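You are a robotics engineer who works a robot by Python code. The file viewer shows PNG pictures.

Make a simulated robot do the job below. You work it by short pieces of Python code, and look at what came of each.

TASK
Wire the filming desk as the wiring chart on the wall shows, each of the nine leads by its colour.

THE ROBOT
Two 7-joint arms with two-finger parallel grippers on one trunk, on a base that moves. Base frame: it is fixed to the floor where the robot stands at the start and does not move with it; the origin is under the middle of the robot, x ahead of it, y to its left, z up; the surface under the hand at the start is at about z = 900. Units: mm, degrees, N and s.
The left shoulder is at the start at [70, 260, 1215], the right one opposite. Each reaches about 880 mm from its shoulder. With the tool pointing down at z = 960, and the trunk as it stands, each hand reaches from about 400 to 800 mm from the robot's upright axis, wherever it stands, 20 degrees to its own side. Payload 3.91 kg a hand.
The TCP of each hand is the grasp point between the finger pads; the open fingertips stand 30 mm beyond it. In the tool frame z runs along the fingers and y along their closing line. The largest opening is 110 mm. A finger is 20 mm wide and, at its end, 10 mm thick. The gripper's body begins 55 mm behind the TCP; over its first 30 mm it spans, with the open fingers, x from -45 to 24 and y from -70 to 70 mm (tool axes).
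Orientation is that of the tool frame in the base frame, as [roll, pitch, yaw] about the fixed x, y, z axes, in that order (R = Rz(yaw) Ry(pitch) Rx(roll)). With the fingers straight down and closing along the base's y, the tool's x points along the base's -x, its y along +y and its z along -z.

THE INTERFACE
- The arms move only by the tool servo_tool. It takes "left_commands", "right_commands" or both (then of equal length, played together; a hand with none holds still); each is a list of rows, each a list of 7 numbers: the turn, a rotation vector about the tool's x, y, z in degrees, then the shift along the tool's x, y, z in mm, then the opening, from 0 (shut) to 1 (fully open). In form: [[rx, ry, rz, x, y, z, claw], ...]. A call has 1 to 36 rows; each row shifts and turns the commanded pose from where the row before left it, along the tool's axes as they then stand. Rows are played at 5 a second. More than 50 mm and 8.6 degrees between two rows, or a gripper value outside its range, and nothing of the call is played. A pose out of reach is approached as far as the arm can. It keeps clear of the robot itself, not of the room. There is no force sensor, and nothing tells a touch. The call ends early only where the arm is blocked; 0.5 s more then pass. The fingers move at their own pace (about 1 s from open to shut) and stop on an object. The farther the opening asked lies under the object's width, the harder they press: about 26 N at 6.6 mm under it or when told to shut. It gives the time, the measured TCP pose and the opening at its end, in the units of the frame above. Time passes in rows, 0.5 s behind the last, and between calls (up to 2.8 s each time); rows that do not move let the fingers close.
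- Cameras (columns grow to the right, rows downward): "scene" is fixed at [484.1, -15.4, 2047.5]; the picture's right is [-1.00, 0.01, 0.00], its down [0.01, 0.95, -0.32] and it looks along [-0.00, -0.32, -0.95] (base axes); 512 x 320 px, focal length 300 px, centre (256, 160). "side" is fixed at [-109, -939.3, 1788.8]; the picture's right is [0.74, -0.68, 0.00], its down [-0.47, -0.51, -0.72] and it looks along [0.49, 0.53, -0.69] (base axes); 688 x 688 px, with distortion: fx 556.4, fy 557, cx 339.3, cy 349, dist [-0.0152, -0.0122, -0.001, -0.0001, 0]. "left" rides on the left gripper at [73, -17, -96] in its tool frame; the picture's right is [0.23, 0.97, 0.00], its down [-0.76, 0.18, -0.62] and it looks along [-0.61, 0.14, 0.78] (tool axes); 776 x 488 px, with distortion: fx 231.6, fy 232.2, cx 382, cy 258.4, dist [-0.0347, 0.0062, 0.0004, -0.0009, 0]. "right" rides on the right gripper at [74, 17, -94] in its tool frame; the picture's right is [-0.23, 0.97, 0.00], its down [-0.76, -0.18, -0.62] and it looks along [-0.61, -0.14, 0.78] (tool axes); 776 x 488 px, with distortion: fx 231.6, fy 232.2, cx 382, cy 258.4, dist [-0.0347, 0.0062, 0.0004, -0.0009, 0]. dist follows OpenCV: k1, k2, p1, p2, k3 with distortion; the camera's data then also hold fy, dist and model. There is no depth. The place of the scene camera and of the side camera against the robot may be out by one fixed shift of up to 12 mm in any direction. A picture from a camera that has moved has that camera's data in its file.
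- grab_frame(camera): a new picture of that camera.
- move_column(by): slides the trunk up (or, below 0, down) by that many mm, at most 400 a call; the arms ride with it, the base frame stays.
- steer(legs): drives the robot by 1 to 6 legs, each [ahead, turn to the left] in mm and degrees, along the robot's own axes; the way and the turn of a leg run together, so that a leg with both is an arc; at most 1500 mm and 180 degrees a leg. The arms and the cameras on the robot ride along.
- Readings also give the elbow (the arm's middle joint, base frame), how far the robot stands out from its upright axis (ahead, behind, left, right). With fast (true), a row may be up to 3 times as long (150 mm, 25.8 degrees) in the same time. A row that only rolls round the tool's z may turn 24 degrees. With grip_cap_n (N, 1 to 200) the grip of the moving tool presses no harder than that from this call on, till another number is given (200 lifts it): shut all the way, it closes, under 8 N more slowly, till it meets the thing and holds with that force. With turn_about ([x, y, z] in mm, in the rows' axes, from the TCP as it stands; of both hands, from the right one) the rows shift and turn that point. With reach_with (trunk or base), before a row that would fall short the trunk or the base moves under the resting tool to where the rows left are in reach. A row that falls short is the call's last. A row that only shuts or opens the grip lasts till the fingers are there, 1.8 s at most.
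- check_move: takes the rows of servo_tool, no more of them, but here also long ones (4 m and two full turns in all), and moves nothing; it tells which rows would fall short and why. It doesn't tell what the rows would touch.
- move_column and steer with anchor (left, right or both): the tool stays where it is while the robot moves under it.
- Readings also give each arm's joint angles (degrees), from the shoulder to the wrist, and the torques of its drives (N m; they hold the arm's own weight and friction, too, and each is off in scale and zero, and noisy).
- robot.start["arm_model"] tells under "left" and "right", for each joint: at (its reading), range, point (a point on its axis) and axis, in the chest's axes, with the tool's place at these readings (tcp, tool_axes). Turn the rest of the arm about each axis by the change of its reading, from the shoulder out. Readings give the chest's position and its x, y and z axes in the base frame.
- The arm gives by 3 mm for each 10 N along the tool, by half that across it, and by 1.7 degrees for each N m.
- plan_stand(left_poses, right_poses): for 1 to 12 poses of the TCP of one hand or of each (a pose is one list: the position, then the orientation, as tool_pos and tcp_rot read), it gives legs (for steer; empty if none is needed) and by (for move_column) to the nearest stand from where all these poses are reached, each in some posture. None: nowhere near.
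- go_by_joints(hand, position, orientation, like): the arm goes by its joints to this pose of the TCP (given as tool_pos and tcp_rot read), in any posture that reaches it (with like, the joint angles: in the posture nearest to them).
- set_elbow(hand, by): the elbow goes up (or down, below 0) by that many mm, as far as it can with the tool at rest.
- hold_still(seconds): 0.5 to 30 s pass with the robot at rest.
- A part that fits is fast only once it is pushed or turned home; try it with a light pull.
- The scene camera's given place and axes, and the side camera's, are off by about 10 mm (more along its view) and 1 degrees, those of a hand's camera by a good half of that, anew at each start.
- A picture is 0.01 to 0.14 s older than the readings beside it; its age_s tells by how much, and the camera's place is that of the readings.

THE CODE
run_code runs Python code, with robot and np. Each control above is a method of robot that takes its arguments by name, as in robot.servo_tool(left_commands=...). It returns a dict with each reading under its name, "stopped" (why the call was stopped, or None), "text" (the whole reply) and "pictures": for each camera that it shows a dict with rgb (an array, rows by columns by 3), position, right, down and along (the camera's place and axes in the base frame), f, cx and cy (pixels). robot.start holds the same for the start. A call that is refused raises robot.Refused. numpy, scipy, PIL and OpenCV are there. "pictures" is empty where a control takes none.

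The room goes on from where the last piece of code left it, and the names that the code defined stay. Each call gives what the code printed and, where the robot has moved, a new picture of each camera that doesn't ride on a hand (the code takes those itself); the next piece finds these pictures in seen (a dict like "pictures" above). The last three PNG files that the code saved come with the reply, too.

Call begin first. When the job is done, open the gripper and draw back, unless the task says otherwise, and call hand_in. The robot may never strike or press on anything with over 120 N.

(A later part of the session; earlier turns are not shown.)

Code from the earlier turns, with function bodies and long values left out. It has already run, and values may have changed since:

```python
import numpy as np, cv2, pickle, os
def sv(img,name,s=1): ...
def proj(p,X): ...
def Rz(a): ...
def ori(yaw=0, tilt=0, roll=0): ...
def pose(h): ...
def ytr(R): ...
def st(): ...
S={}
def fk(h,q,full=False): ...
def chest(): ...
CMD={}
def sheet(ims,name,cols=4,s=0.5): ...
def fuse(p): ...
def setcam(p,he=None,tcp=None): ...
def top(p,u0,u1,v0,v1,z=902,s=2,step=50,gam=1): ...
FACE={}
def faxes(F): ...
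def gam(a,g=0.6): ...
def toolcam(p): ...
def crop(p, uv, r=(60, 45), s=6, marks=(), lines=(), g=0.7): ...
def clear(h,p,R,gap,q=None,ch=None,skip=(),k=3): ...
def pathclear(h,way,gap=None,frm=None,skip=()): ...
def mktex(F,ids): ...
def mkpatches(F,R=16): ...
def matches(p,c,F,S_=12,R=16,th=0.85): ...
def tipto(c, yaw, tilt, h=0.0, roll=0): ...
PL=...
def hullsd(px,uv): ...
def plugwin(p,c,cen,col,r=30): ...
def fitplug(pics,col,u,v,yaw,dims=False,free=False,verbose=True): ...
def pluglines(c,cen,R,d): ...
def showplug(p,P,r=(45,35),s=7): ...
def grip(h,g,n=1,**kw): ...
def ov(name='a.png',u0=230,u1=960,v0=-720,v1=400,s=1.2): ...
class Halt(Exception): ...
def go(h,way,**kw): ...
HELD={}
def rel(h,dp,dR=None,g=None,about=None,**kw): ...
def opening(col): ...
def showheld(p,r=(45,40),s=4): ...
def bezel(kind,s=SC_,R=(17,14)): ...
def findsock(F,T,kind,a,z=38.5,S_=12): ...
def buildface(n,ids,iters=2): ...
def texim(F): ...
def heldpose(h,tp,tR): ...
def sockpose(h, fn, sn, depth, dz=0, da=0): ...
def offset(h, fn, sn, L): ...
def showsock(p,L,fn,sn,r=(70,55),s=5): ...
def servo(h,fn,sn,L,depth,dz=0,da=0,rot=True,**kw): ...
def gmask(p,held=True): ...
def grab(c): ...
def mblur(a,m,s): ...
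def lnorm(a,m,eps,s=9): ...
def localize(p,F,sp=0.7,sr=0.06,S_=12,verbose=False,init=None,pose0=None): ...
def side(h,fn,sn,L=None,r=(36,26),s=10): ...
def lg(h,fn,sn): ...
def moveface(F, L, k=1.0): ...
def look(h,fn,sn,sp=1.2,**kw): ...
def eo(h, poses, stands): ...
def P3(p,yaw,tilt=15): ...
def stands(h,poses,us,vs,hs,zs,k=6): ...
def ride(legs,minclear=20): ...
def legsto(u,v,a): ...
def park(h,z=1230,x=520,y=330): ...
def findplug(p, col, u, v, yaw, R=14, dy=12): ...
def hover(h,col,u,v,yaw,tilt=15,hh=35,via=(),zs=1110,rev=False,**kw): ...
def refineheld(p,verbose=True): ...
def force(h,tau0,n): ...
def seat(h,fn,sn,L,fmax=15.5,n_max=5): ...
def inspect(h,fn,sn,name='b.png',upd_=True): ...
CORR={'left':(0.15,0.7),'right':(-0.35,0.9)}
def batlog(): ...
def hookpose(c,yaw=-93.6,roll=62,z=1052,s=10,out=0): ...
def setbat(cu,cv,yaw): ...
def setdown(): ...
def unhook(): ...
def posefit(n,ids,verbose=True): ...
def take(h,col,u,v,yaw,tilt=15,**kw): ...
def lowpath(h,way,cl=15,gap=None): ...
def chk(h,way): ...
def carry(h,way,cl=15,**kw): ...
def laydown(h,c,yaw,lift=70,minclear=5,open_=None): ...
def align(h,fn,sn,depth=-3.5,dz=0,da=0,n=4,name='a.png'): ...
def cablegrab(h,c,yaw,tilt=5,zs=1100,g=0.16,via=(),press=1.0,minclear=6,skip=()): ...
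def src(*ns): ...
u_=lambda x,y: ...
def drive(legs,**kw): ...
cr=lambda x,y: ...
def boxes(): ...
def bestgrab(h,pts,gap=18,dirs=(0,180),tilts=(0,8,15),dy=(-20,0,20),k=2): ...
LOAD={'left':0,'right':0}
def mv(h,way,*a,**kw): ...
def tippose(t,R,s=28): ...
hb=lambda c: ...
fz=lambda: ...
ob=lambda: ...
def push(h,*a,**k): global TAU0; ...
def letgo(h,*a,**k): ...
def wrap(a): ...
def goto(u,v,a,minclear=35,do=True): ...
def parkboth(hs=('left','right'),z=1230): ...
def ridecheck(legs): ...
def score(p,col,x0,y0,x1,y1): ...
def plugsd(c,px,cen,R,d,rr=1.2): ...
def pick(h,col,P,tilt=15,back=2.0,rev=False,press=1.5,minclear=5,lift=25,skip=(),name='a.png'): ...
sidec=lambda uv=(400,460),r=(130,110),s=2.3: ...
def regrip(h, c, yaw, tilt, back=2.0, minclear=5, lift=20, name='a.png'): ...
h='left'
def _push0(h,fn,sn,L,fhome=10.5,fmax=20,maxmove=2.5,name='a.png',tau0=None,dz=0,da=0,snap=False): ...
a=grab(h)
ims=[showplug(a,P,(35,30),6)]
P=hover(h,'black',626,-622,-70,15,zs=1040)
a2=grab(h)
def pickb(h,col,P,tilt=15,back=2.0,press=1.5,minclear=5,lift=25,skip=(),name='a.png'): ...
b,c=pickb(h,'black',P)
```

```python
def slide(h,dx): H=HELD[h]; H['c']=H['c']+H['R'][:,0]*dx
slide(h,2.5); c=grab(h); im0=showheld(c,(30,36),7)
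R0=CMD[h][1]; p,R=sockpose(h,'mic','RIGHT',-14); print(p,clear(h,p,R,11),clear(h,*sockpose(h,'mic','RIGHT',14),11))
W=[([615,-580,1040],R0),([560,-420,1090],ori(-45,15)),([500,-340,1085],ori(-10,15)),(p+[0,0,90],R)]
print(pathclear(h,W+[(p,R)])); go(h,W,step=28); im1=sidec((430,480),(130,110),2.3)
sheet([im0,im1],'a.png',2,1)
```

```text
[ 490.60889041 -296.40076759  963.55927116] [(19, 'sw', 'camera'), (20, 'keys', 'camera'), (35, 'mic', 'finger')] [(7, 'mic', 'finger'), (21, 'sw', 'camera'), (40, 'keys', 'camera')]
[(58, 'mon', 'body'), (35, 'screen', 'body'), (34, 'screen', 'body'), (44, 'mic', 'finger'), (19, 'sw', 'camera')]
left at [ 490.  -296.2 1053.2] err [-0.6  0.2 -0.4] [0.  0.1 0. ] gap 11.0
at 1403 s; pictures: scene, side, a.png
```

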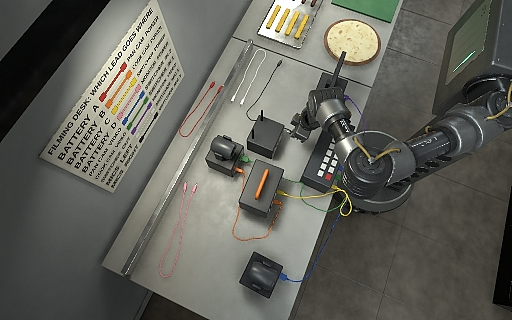

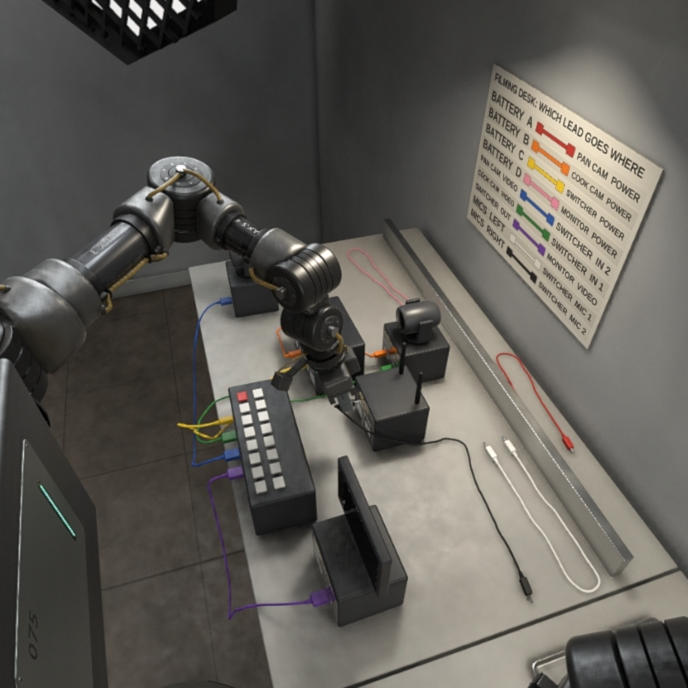

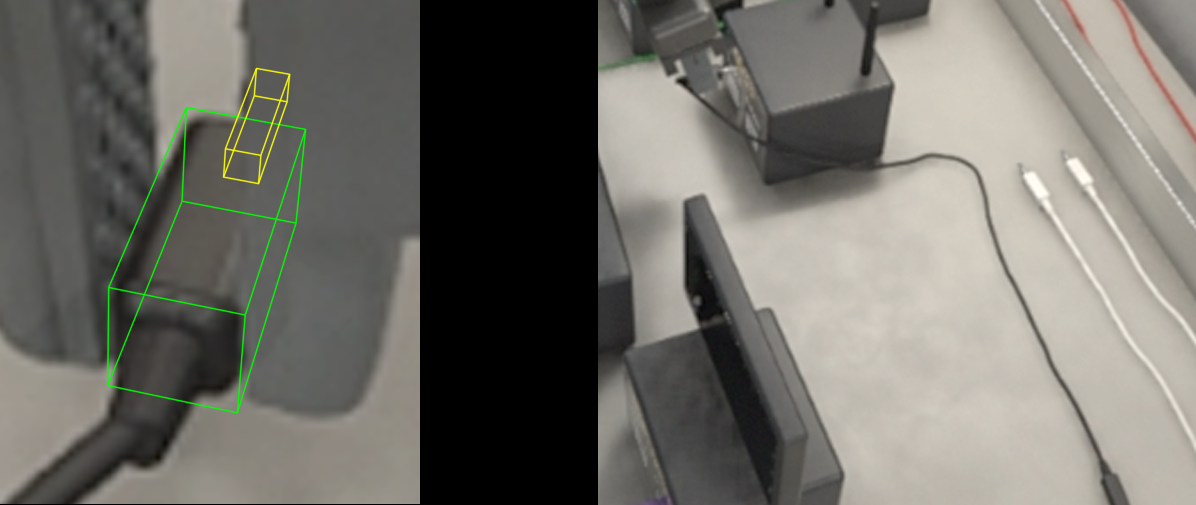

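```python
go(h,(p,R),step=15,minclear=8)
L=align(h,'mic','RIGHT'); sv(gam(L['pic']['rgb'][::-1,::-1].copy(),0.6),'b.png',1.3)
```

```text
left at [ 492.  -297.2  963.3] err [ 1.4 -0.8 -0.3] [ 0.2  0.1 -0. ] gap 11.0
depth,right,up [-13.95   0.52  -0.48] ypr [-0.1  0.1  0.1] n 33 med 0.8 d [-0.8 -0.8 -0.7  0.1] sd [0.33 0.11 0.15 0.17]
face [ 543.7 -266.9  900. ] -0.67
depth,right,up [-3.12  0.71 -0.41] ypr [-0.2 -0.  -0.3] n 50 med 0.59 d [-0.8  0.3 -0.2  0.1] sd [0.28 0.1  0.13 0.16]
depth,right,up [-2.91  0.37 -0.19] ypr [-0.2 -0.  -0.3] n 48 med 0.69 d [-0.5  0.1 -0.2  0.1] sd [0.27 0.1  0.13 0.15]
at 1406 s; pictures: scene, side, a.png, b.png
```

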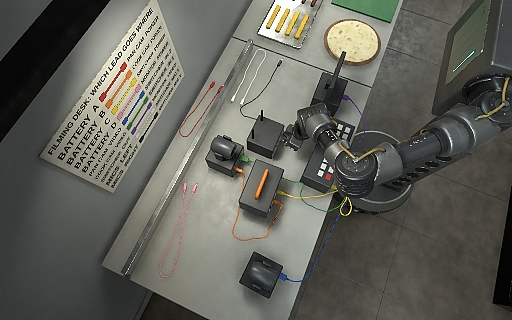

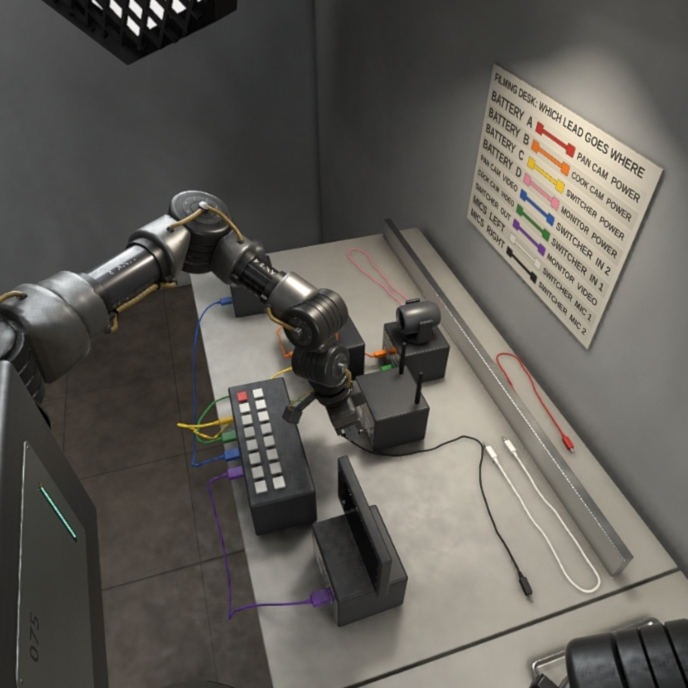

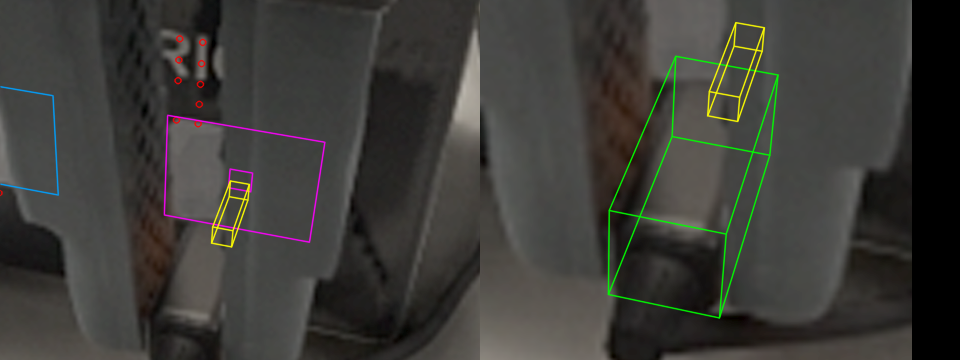

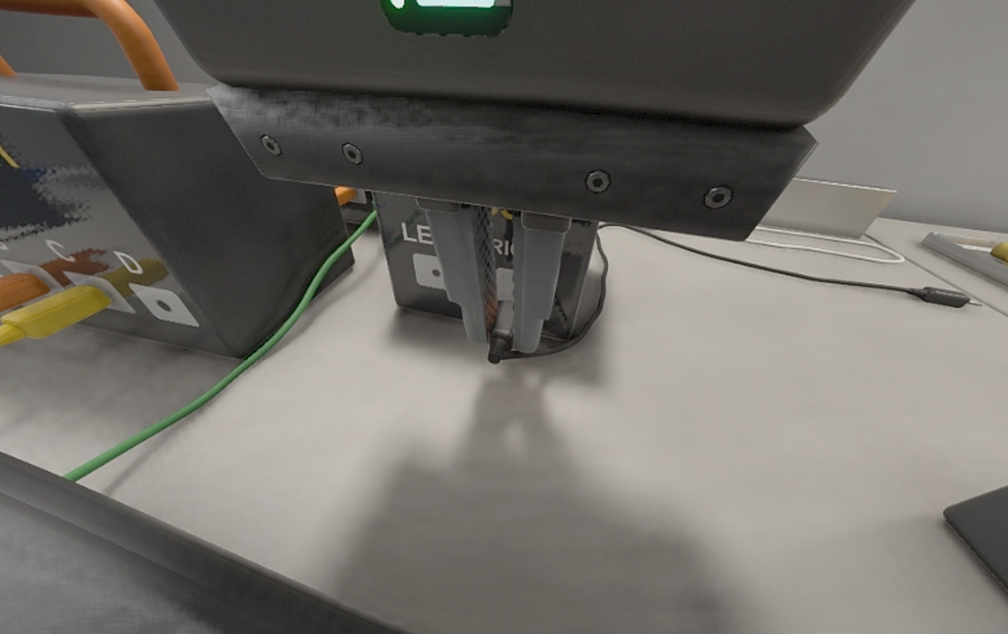

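```python
uv=proj(toolcam(c),HELD[h]['c']); n1=[grab(h) for _ in range(3)]; m=dict(n1[0]); m['rgb']=np.mean([x['rgb'] for x in n1],0).astype(np.uint8)
hl=[((uv[0]-30,uv[1]+y),(uv[0]+30,uv[1]+y),(255,255,0)) for y in (-20,-10,0,10,20)]
hl=[(np.array(a_),np.array(b_),c_) for a_,b_,c_ in hl]
sv(np.hstack([crop(c,uv,(24,38),11,g=0.5,lines=hl),crop(m,uv,(24,38),11,g=0.4,lines=hl)]),'a.png',1); print(S['left_finger_gap'])
```

```text
11.0
at 1406 s; pictures: a.png
```

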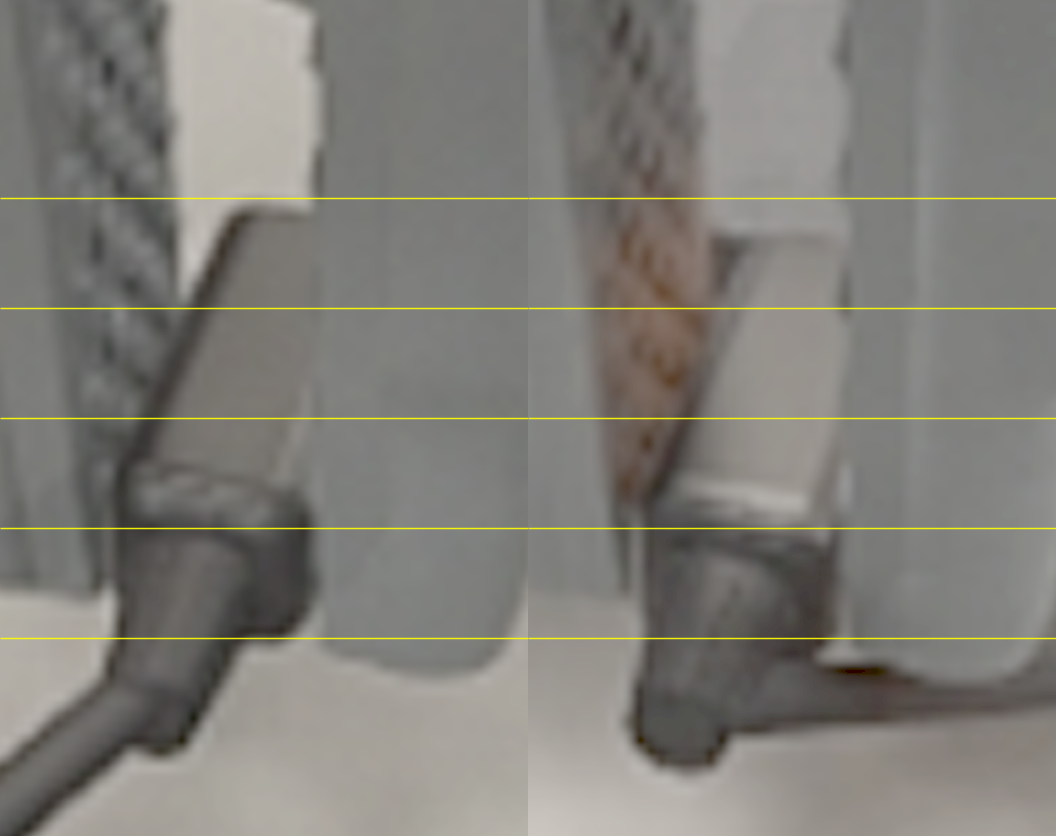

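```python
L=push(h,'mic','RIGHT',L)
if L['why']=='home': letgo(h,'mic','RIGHT',L,wide=0.35)
```

```text
0N -2.0(-0.3,0.5) | 0N -1.9(-0.2,0.4) | -0N -1.6(-0.2,0.1) | 3N -0.6(-0.1,-0.6) | 3N -0.6(-0.0,-0.6) | 3N -0.6(0.0,-0.6) | 3N -0.5(-0.1,-0.7) | 4N -0.7(0.1,-0.4) | 8N -0.7(0.1,-0.2) | 3N 3.4(0.3,2.4) | 2N 5.6(0.3,2.5) | 4N 6.4(0.4,2.6) | 6N 7.3(0.4,2.5) | 8N 8.4(0.3,2.3) | 9N 10.2(0.4,2.4) | 9N 11.9(0.3,2.2) | 9N 12.7(0.4,2.2) | 10N 13.0(0.4,2.2) | 9N 13.0(0.6,2.1) s3.1
END home snap False ypr [-1.7  0.4 -0.3] n 73
pull F -4.9 depth,right,up [13.    0.51  2.12] ypr [-1.8 -0.4 -0.4] n 74 med 0.65 d [-3.3  1.8 -0.5  1.6] sd [0.25 0.08 0.12 0.16]
loc n 124 med 0.68 d [-4.08  2.42 -0.97] [-0.02  0.05 -0.    1.53] sd [0.16 0.06 0.11 0.1 ]
face [ 547.1 -269.2  900. ] 0.86
at 1420 s; pictures: scene, side, a.png, b.png
```

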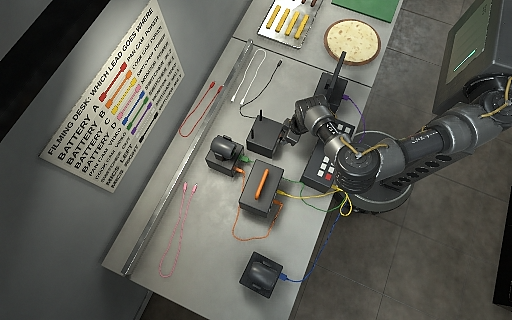

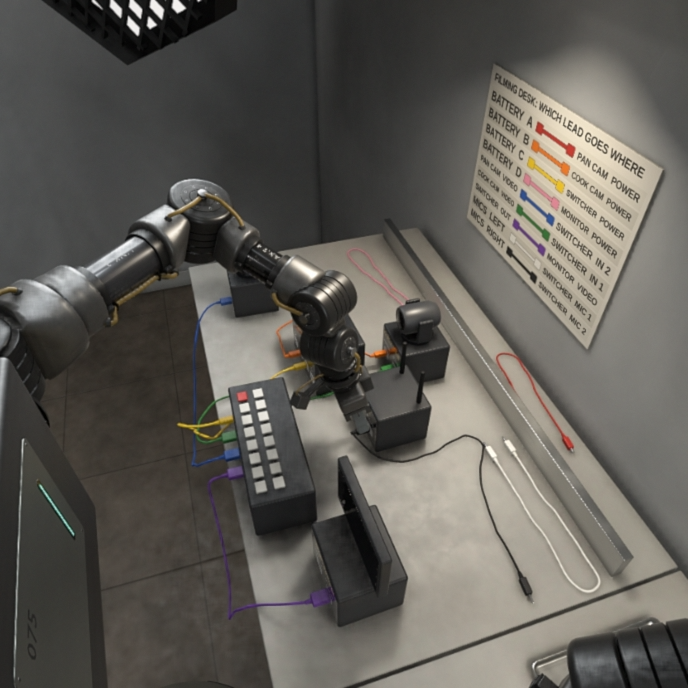

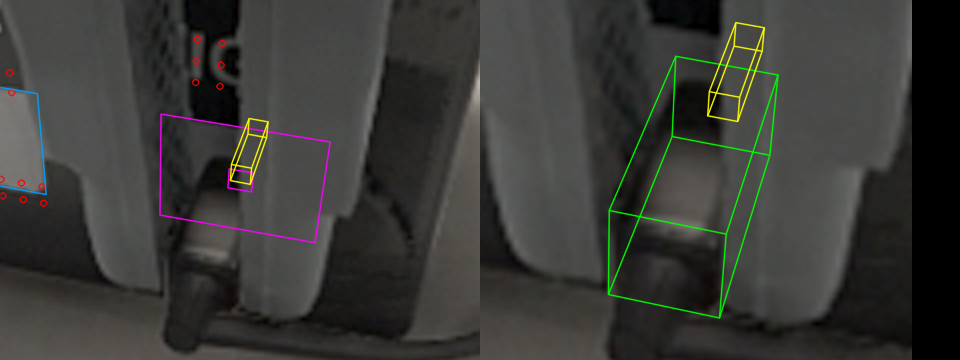

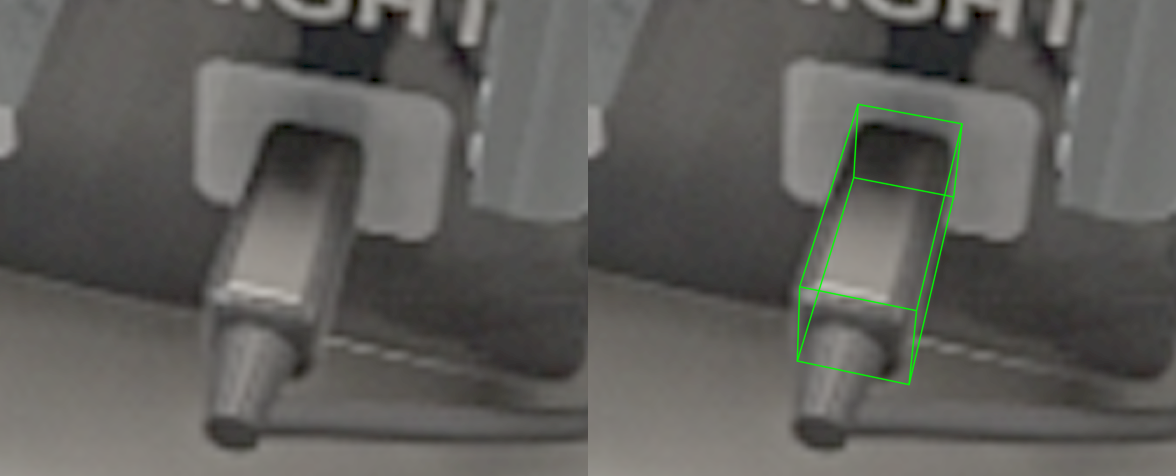

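```python
def _push0(h,fn,sn,L,fhome=10.5,fmax=20,maxmove=2.5,name='a.png',tau0=None,dz=0,da=0,snap=False):
    F=FACE[fn]; n,r=faxes(F); H=HELD[h]; pin=H['d']['pin']
    tau0=np.array(S[h+'_joint torques']) if tau0 is None else tau0; why='steps'; last=L['o'][0]; x0=L['x'][:3].copy(); log=[]; f=0
    for k in range(28):
        o=L['o']-[0,da,dz]; off=np.hypot(o[1],o[2]); stp=2.0 if (o[0]<pin-2.2 and not snap) else 1.3
        if o[0]<-0.3 and f<2: stp=(1.5 if off<0.55 else (0.6 if o[0]<-1.5 or k>3 else 0))
        cor=np.zeros(3) if o[0]>0.8 or f>2 else -0.7*(r*o[1]+np.array([0,0,o[2]]))
        f0=f; rel(h,n*stp+cor); f=force(h,tau0,n); a=grab(h); L=localize(a,F,2.5,sy=1.5); L['o'],an=offset(h,fn,sn,L); L['pic']=a; slid=-(L['x'][:3]-x0)@n
        log.append('%.0fN %.1f(%.1f,%.1f)%s'%(f,*L['o'],' s%.1f'%slid if slid>1.8 else ''))
        if L['n']<12: why='lost'; break
        still=L['o'][0]-last<0.25
        if L['o'][0]<1.2 and still and f>5.5: why='blocked'; break
        if L['o'][0]-last>2.3 and f0>6 and L['o'][0]>pin-5: snap=True
        if (L['o'][0]>=pin-2.2 or snap) and still and (f>fhome or slid>2.2): why='home'; break
        if f>fmax: why='force'; break
        if slid>maxmove and still: why='device slides'; break
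        last=L['o'][0]
    print(' | '.join(log)); print('END',why,'snap',snap,'ypr',np.round(an,1),'n',L['n']); L['tau0']=tau0; L['why']=why
    sheet([showsock(L['pic'],L,fn,sn,(60,45),4),showheld(L['pic'],(36,30),6)],name,2,1)
    return L
def insert(h,fn,sn,L,cands=((0,0),(1.5,0),(-1.5,0),(3,0)),wide=0.35):
    for i,(dz,da) in enumerate(cands):
        if i:
            n,_=faxes(FACE[fn]); rel(h,-n*6); LOAD[h]=0; L=align(h,fn,sn,dz=dz,da=da)
        L=push(h,fn,sn,L,dz=dz,da=da)
        if L['why']!='blocked': break
    if L['why']=='home': moveface(FACE[fn],L,0.8); letgo(h,fn,sn,L,wide=wide)
    return L
go(h,[([505,-297,1090],ori(0,15)),([560,-400,1110],ori(-45,15)),([660,-600,1080],ori(-90,15),opening('black'))],step=35,minclear=7)
a=grab(h); P=findplug(a,'black',686,-655,-92)
P=hover(h,'black',*P['c'][:2],P['yaw'],15,zs=1030); sv(showplug(grab(h),P,(45,40),6),'a.png',1)
```

```text
left at [ 660.  -600.8 1079.9] err [ 0.  -0.8 -0.1] [0.3 0.  0.2] gap 22.8
black plug [ 685.99 -649.96  -95.27] rms 0.25 n 413
NOT MOVED left hand would fall short: row 1, 2 (row 1: joint 3 at its end (1 is at the shoulder); short by 24.0 mm and 2.0 degrees; the last pose is in reach with the trunk moved by -100.0 mm; with reach_with the robot looks for a place from which the rows are in reach)
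Traceback (most recent call last):
  File "code265", line 31, in <module>
    P=hover(h,'black',*P['c'][:2],P['yaw'],15,zs=1030); sv(showplug(grab(h),P,(45,40),6),'a.png',1)
  File "code61", line 16, in hover
    go(h,list(via)+[([p[0],p[1],zs],R,opening(col)),(p,R)],**kw)
    ~~^^^^^^^^^^^^^^^^^^^^^^^^^^^^^^^^^^^^^^^^^^^^^^^^^^^^^^^^^^
  File "code49", line 5, in go
    if not _go(h,way,**kw): raise Halt('move not made or stopped')
                            ^^^^^^^^^^^^^^^^^^^^^^^^^^^^^^^^^^^^^^
Halt: move not made or stopped
at 1424 s; pictures: scene, side
```

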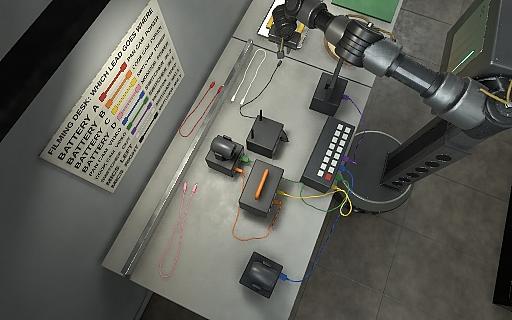

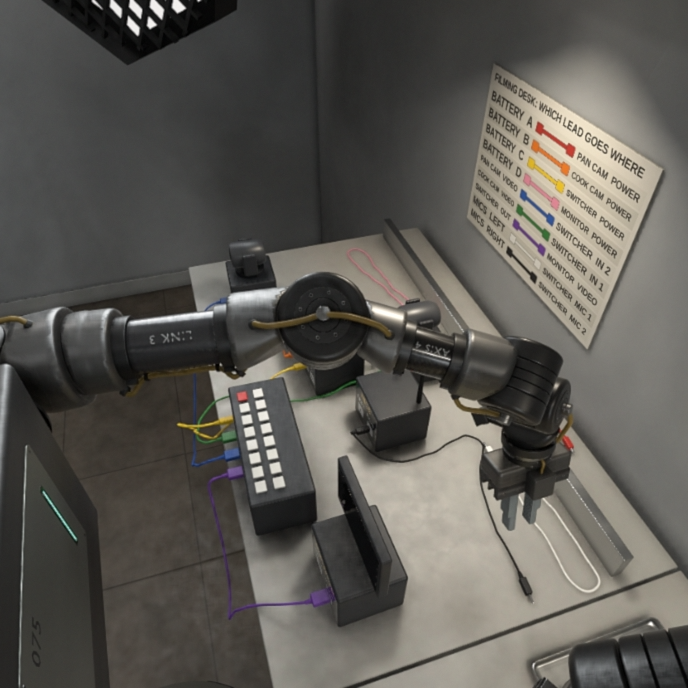

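```python
pb=tipto((686,-650),-95,15,0)[0]; pw=tipto((760,-400),90,15,0)[0]
stands('left',[P3(pb,-95,15)],[-15],[-655],[2,-8,-18],[1230,1280,1340])
stands('left',[P3(pw,90,15)],[-15,40],[-655,-560],[2,-8,-18,-30],[1230,1280,1340])
print(ridecheck([[0,-15]]))
```

```text
(-15, -655, -18, 1340) [30.] [  82   19 -112   50  -54   20   51]
(-15, -655, -18, 1280) [28.] [  89   22 -114   59  -56   21   56]
(-15, -655, -18, 1230) [26.] [  96   23 -116   63  -58   23   59]
(-15, -655, -8, 1230) [22.] [  94    2 -125   41  -55   38   54]
(-15, -655, -8, 1280) [20.] [  89   -1 -127   35  -51   39   53]
(-15, -655, -8, 1340) [10.] [  82   -4 -137   26  -41   45   58]
(-15, -655, 2, 1230) [-1.] [  89  -11 -146   18  -53   48  171]
(-15, -655, 2, 1280) [-1.] [  84  -10 -146   17  -49   45  171]
(-15, -655, 2, 1340) [-1.] [  76  -12 -146   11  -46   44  171]
(-15, -655, -8, 1230) [-1.] [  87    0 -146   13  -65   48  171]
(-15, -655, -8, 1280) [-1.] [  80   -4 -146    3  -62   52  171]
(-15, -655, -8, 1340) [-1.] [ 63   6 -14  20   0 -83  99]
((56, 'leg', 'base', ''), array([ -15., -655.,  -12.]))
at 1424 s; pictures: none, as the robot has not moved
```

```python
drive([[0,-15]],anchor='left'); st()
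P=hover(h,'black',686,-650,-95,15,zs=1030); sv(showplug(grab(h),P,(45,40),6),'a.png',1)
```

```text
base [ -18. -658.] -12.0 None
left [ 658.6 -598.3 1078.6] ytr [-90.   15.4   0.1] gap 22.8 q [100.3, 23.2, -115.9, 71.1, -57.8, 22.8, 65.5] elb [ 481. -374. 1395.]
right [  423.3 -1028.7  1249.8] ytr [12.1  4.7  0.6] gap 110.0 q [130.7, 35.5, -119.9, 109.2, -71.1, 26.0, 136.2] elb [  201. -1173.  1543.]
base [ -18. -658.] -12.0 chest z 1342.2 t 1428.6 None
left at [ 684.9 -642.7  966.4] err [-1.7  0.6 -0.2] [ 0.4 -0.  -0.2] gap 22.8
black plug [ 684.36 -647.23  -94.92] rms 0.37 n 653
at 1430 s; pictures: scene, side, a.png
```

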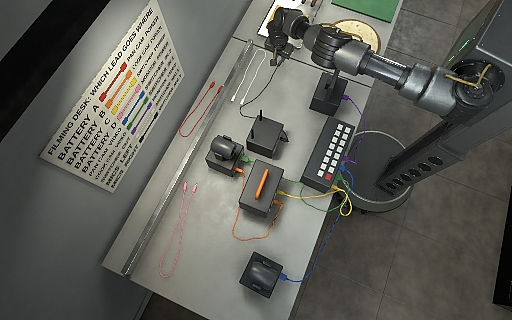

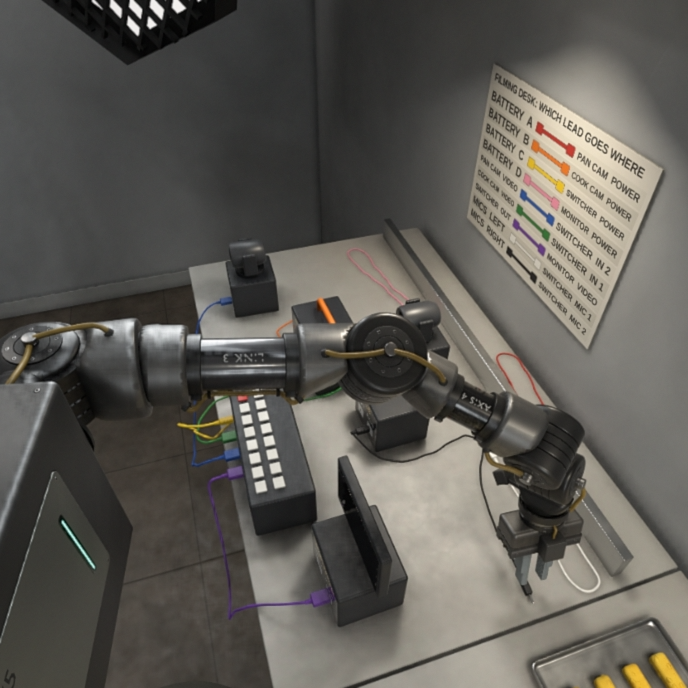

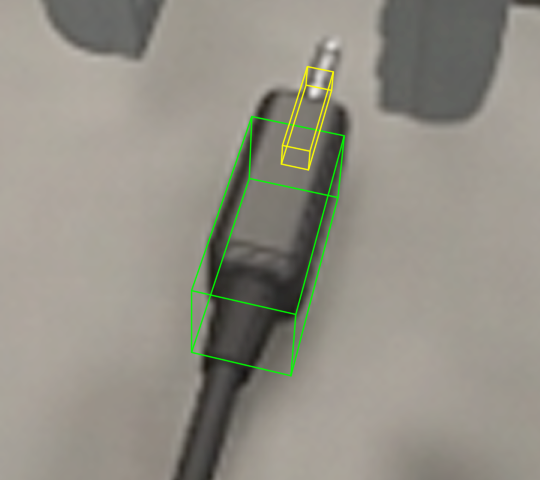

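```python
a=grab(h); c=setcam(a); k=np.linalg.norm(proj(c,P['c']+P['R'][:,0])-proj(c,P['c'])); print('px/mm',k)
P=dict(P); P['c']=P['c']+P['R'][:,0]*7.5/k; im=showplug(a,P,(45,40),6); print(P['c'])
b,c=pickb(h,'black',P); sheet([im,showheld(c,(30,36),7)],'b.png',2,1)
```

```text
px/mm 1.1712454511880952
[ 683.81561119 -653.60550408  905.8       ]
black plug [ 685.46 -645.1   -94.83] rms 0.39 n 688
lateral 0.9 along -8.6
gap 10.9 TCP z 930.8 expected 931.6 pitch 15.05 [-2.06  0.15 26.5 ]
at 1434 s; pictures: scene, side, a.png, b.png
```

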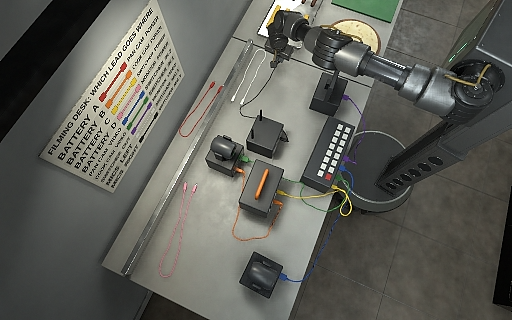

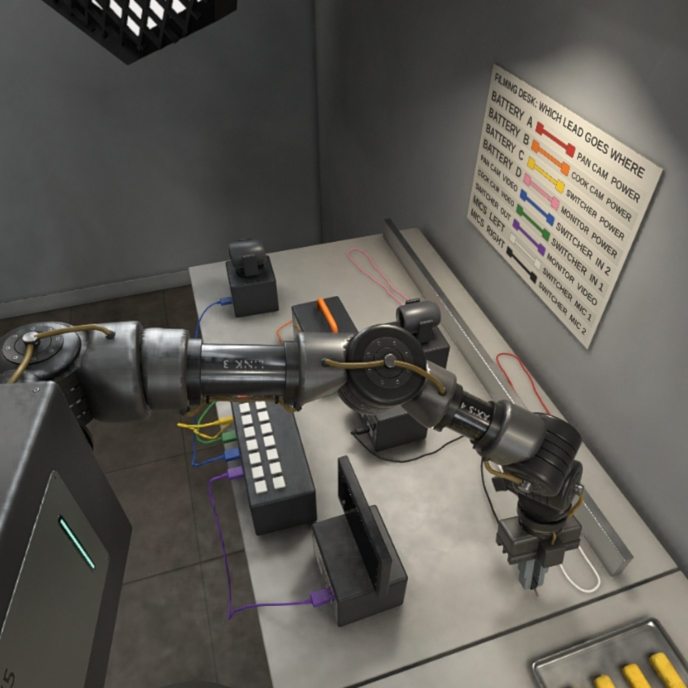

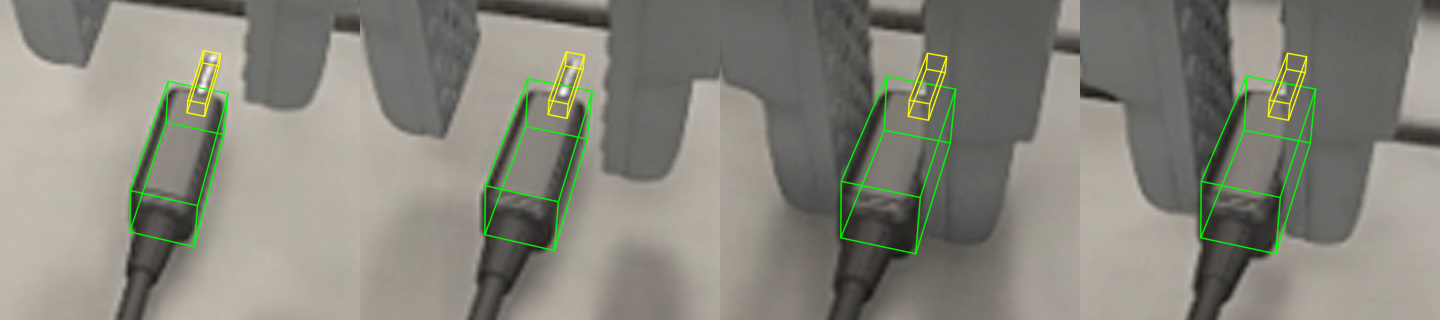

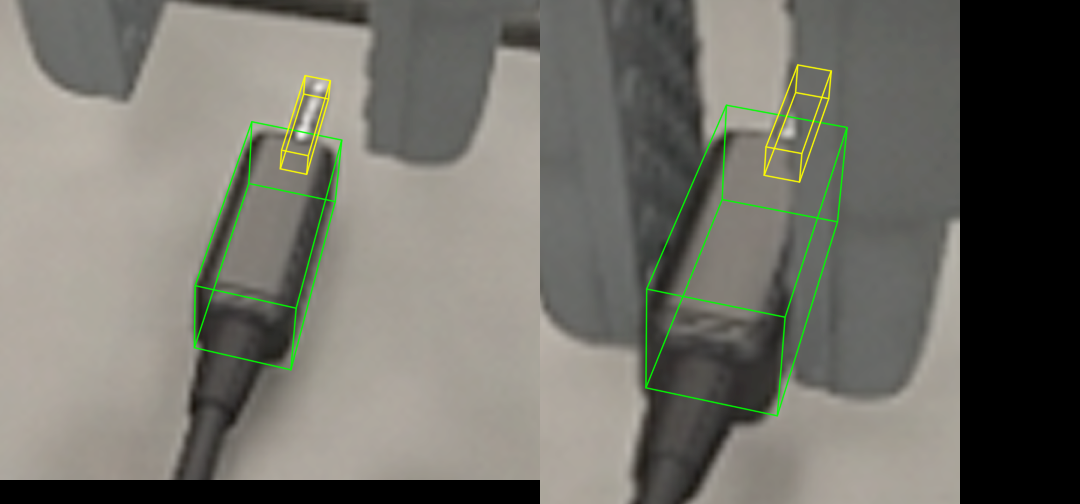

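```python
slide(h,-1.5); R0=CMD[h][1]
go(h,[([660,-600,1030],R0),([600,-480,1090],ori(-70,15))],step=28)
drive([[0,15]],anchor='left')
W=[([545,-415,1130],ori(-50,15)),([505,-405,1170],ori(-40,12)),([480,-432,1190],ori(-35,10))]
go(h,W,step=28); im1=sidec((400,480),(150,120),2)
print(ridecheck([[-280,0]])); drive([[-280,0]]); st(); im2=sidec((330,500),(150,120),2)
sheet([im1,im2],'a.png',2,1)
```

```text
left at [ 602.8 -482.3 1089. ] err [ 2.8 -2.3 -1. ] [-0.3 -0.1  0.2] gap 10.8
base [ -19. -659.] 2.1 None
left at [ 478.4 -431.6 1190.6] err [-1.6  0.4  0.6] [-0.3 -0.1 -0.1] gap 10.8
((21, 'screen', 'finger', 'left'), array([-299., -669.,    2.]))
base [-292. -670.] 2.2 None
left [ 200.9 -444.5 1189.7] ytr [-35.2  10.3  -0.1] gap 10.8 q [116.1, 34.2, -106.8, 115.7, -71.4, 11.6, 134.7] elb [  59. -205. 1482.]
right [ 225.4 -917.4 1249.7] ytr [26.9  4.6  0.4] gap 110.0 q [130.2, 35.6, -119.3, 109.2, -71.6, 25.7, 136.0] elb [   49. -1114.  1541.]
base [-292. -670.] 2.2 chest z 1344.4 t 1448.6 None
at 1449 s; pictures: scene, side, a.png
```

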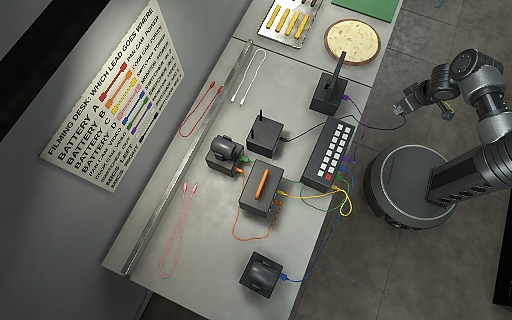

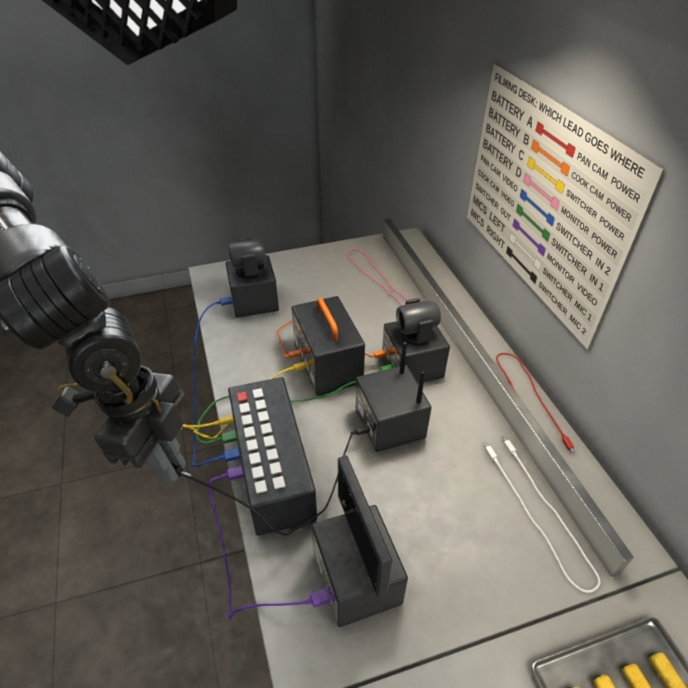

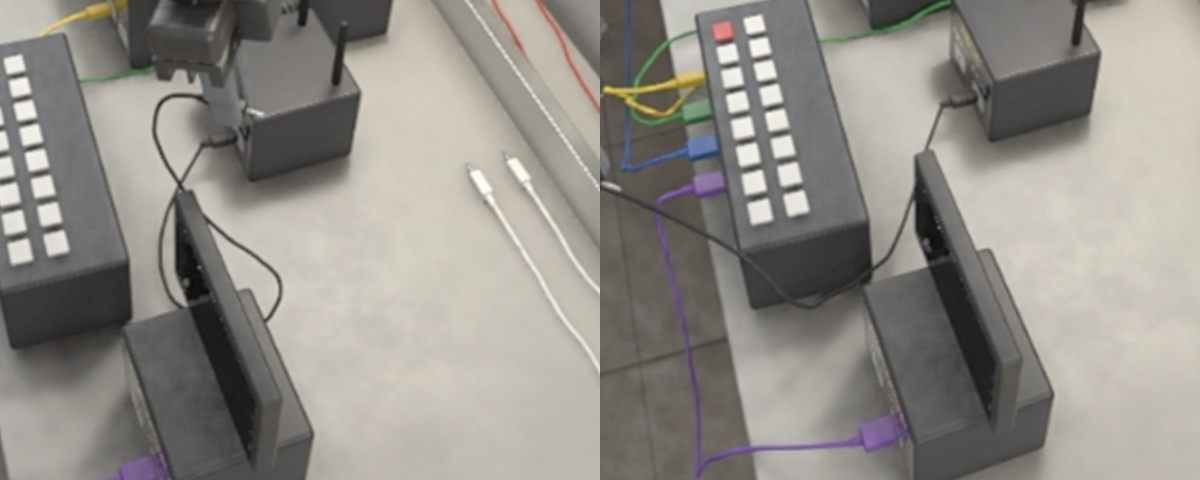

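```python
p,R=sockpose(h,'sw','MIC2',-14); print(p)
go(h,[([190,-460,1080],ori(-25,13)),([170,-440,1000],ori(-12,15)),([190,-400,985],ori(-5,15)),(p+[-10,0,8],R),(p,R)],step=22,minclear=8)
L=align(h,'sw','MIC2',dz=1.0); sv(gam(L['pic']['rgb'][::-1,::-1].copy(),0.6),'b.png',1.3)
```

```text
[ 245.33634866 -402.17623056  963.52734766]
left at [ 247.3 -401.4  961.8] err [ 2.   0.8 -1.7] [ 0.1  0.4 -0.2] gap 10.8
depth,right,up [-12.53  -0.63  -1.96] ypr [-0.1  0.2  0.1] n 260 med 0.78 d [-0.3  0.1 -0.1 -0.1] sd [0.27 0.15 0.15 0.08]
face [ 298.2 -289.8  900. ] -2.15
depth,right,up [-4.07 -0.8   1.04] ypr [-0.  -0.3 -0. ] n 332 med 0.85 d [ 0.7 -0.5 -1.2  0. ] sd [0.25 0.15 0.15 0.08]
depth,right,up [-4.18 -0.91  1.2 ] ypr [ 0.  -0.4 -0.1] n 329 med 0.81 d [ 0.8 -0.6 -1.1  0. ] sd [0.24 0.14 0.14 0.07]
depth,right,up [-3.74 -0.46  0.82] ypr [ 0.  -0.4 -0.1] n 332 med 0.77 d [ 0.7 -0.2  0.5  0. ] sd [0.24 0.14 0.14 0.07]
at 1455 s; pictures: scene, side, a.png, b.png
```

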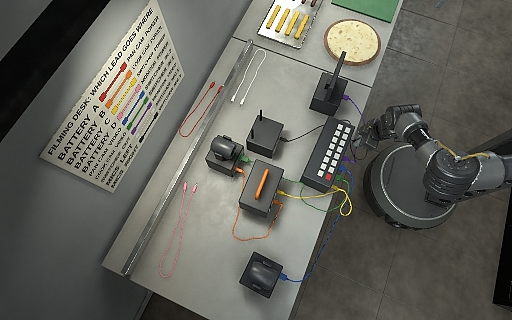

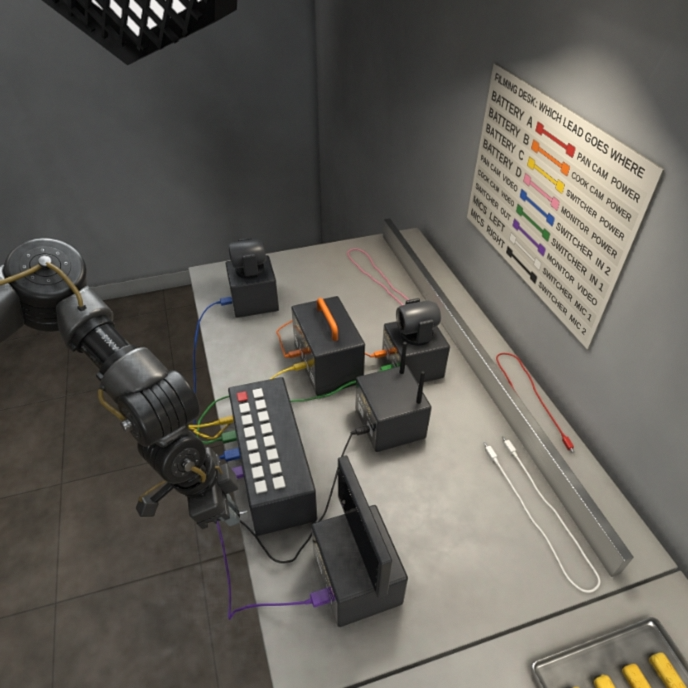

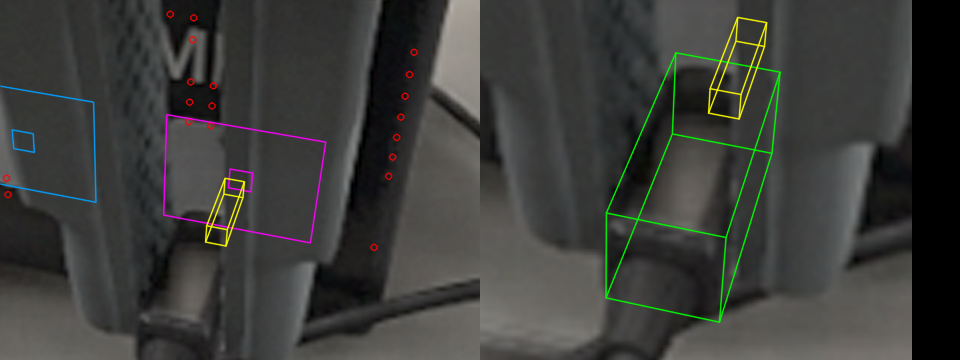

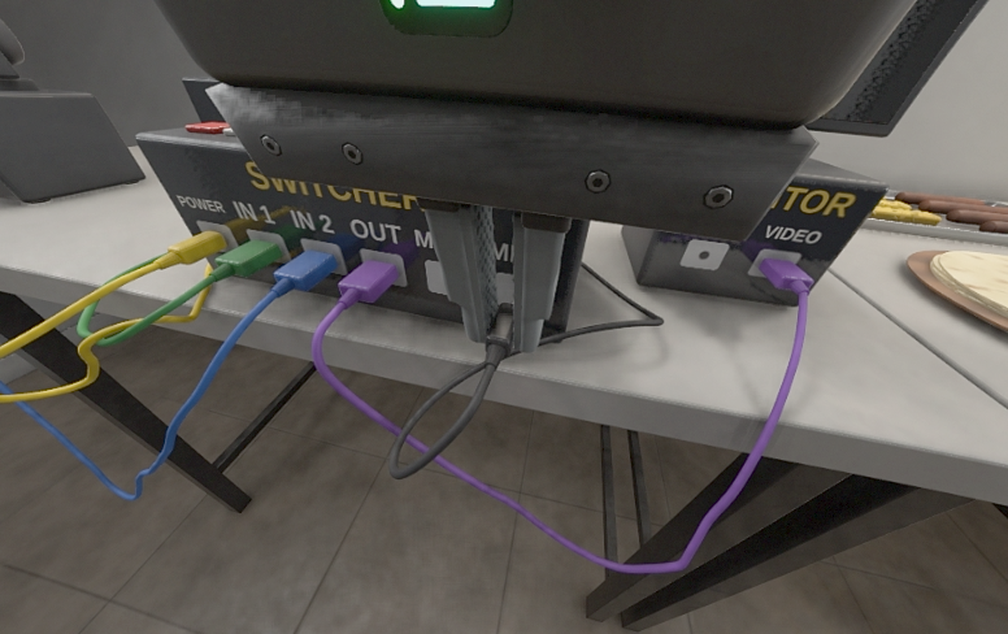

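```python
L=insert(h,'sw','MIC2',L,cands=((1,0),(2.5,0),(-0.5,0),(-2,0)))
```

```text
-0N -3.2(0.2,1.4) | -0N -1.6(0.3,1.3) | 0N 0.2(0.9,1.3) | 1N 1.1(0.5,0.9) | 4N 1.7(0.2,0.5) | 4N 3.7(-0.0,-0.9) | 6N 5.0(0.0,-0.9) | 5N 7.5(0.0,-0.9) | 7N 8.4(0.0,-1.0) | 7N 9.3(-0.0,-1.0) s2.1 | 7N 9.9(-0.0,-1.1) s4.0 | 7N 10.1(0.0,-1.1) s5.3
END device slides snap False ypr [-1.5  0.6 -0.2] n 395
at 1461 s; pictures: scene, side, a.png
```

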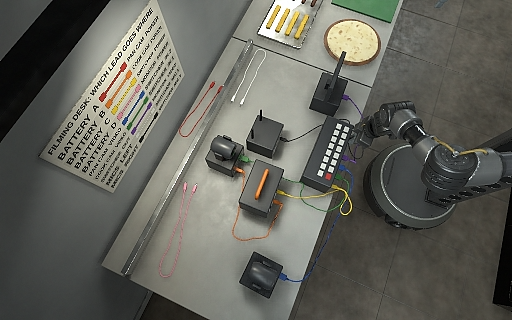

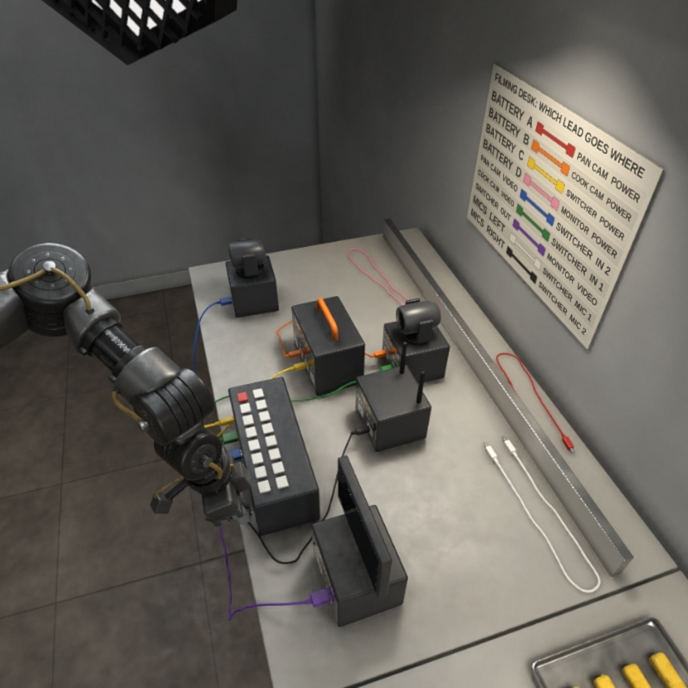

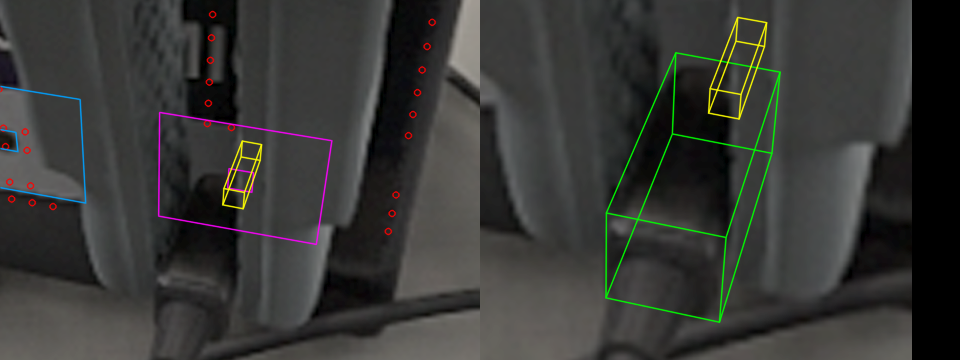

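```python
F=FACE['sw']; moveface(F,L); n,r=faxes(F); tau0=L['tau0']; up_=np.array([0,0,1.])
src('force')
print([round(force(h,tau0,d),1) for d in (n,r,up_)]); print(CMD[h][0]-pose(h)[0])
rel(h,-n*1.5+[0,0,-2.0],Rz(1.3),about=HELD[h]['c']); print([round(force(h,tau0,d),1) for d in (n,r,up_)]); L2=look(h,'sw','MIC2',2.5,sy=1.5); print(CMD[h][0]-pose(h)[0])
```

```text
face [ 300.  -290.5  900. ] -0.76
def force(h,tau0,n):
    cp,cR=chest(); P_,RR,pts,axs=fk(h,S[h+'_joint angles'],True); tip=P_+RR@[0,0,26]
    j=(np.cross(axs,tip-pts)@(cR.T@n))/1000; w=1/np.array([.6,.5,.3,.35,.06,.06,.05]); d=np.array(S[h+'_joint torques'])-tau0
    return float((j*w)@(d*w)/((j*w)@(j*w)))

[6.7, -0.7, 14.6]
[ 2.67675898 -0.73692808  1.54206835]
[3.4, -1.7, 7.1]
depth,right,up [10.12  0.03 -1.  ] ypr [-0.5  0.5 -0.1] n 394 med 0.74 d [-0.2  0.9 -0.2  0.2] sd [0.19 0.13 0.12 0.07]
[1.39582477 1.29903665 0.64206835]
at 1462 s; pictures: scene, side
```

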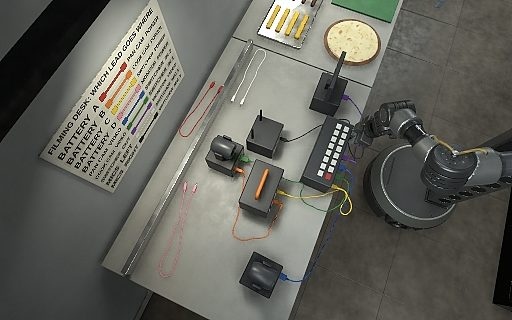

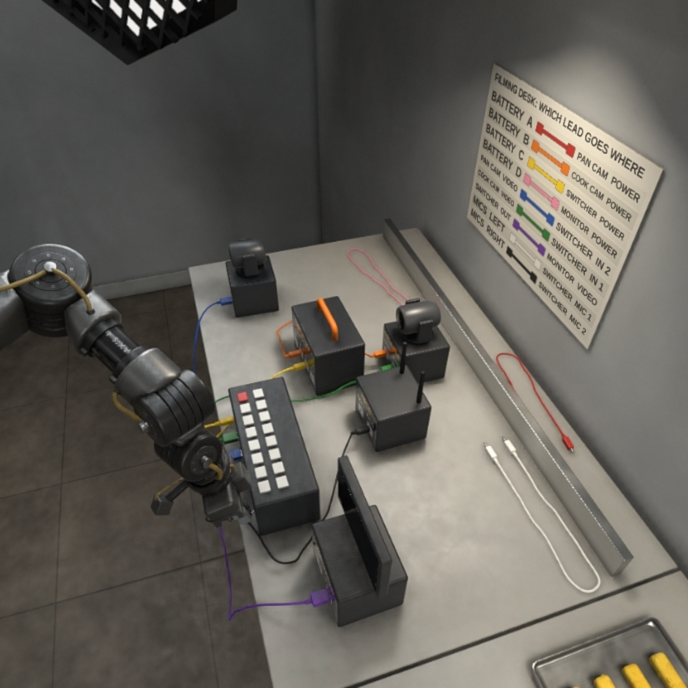

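```python
def force3(h,tau0):
    cp,cR=chest(); P_,RR,pts,axs=fk(h,S[h+'_joint angles'],True); tip=P_+RR@[0,0,26]
    J=(np.cross(axs,tip-pts)@cR.T)/1000; w=1/np.array([.6,.5,.3,.35,.06,.06,.05]); d=np.array(S[h+'_joint torques'])-tau0
    return np.linalg.lstsq(J*w[:,None],d*w,rcond=None)[0]
print(np.round(force3(h,tau0),1))
rel(h,[0,0,-2.3]); print(np.round(force3(h,tau0),1),CMD[h][0]-pose(h)[0])
L=look(h,'sw','MIC2',2.5,sy=1.5)
L=push(h,'sw','MIC2',L,tau0=tau0,dz=-1); print(np.round(force3(h,tau0),1))
```

```text
[3.  2.5 3.3]
[ 3.8  2.6 -0.6] [ 1.4869651   1.34018809 -1.45793165]
depth,right,up [10.19 -0.02 -1.06] ypr [-0.3  0.2 -0.2] n 388 med 0.75 d [-0.1  0.8 -0.6  0. ] sd [0.19 0.12 0.12 0.07]
4N 10.2(-0.0,-1.1) | 7N 10.2(0.0,-1.0) | 6N 13.0(0.0,-1.1) | 6N 13.7(-0.0,-1.1) | 7N 14.7(0.1,-1.0) | 9N 14.8(0.1,-1.0) | 10N 14.9(0.1,-1.1) | 8N 14.7(0.2,-1.0) s3.7
END home snap True ypr [-0.9  0.6 -0.2] n 405
[8.7 2.5 0.3]
at 1466 s; pictures: scene, side, a.png
```

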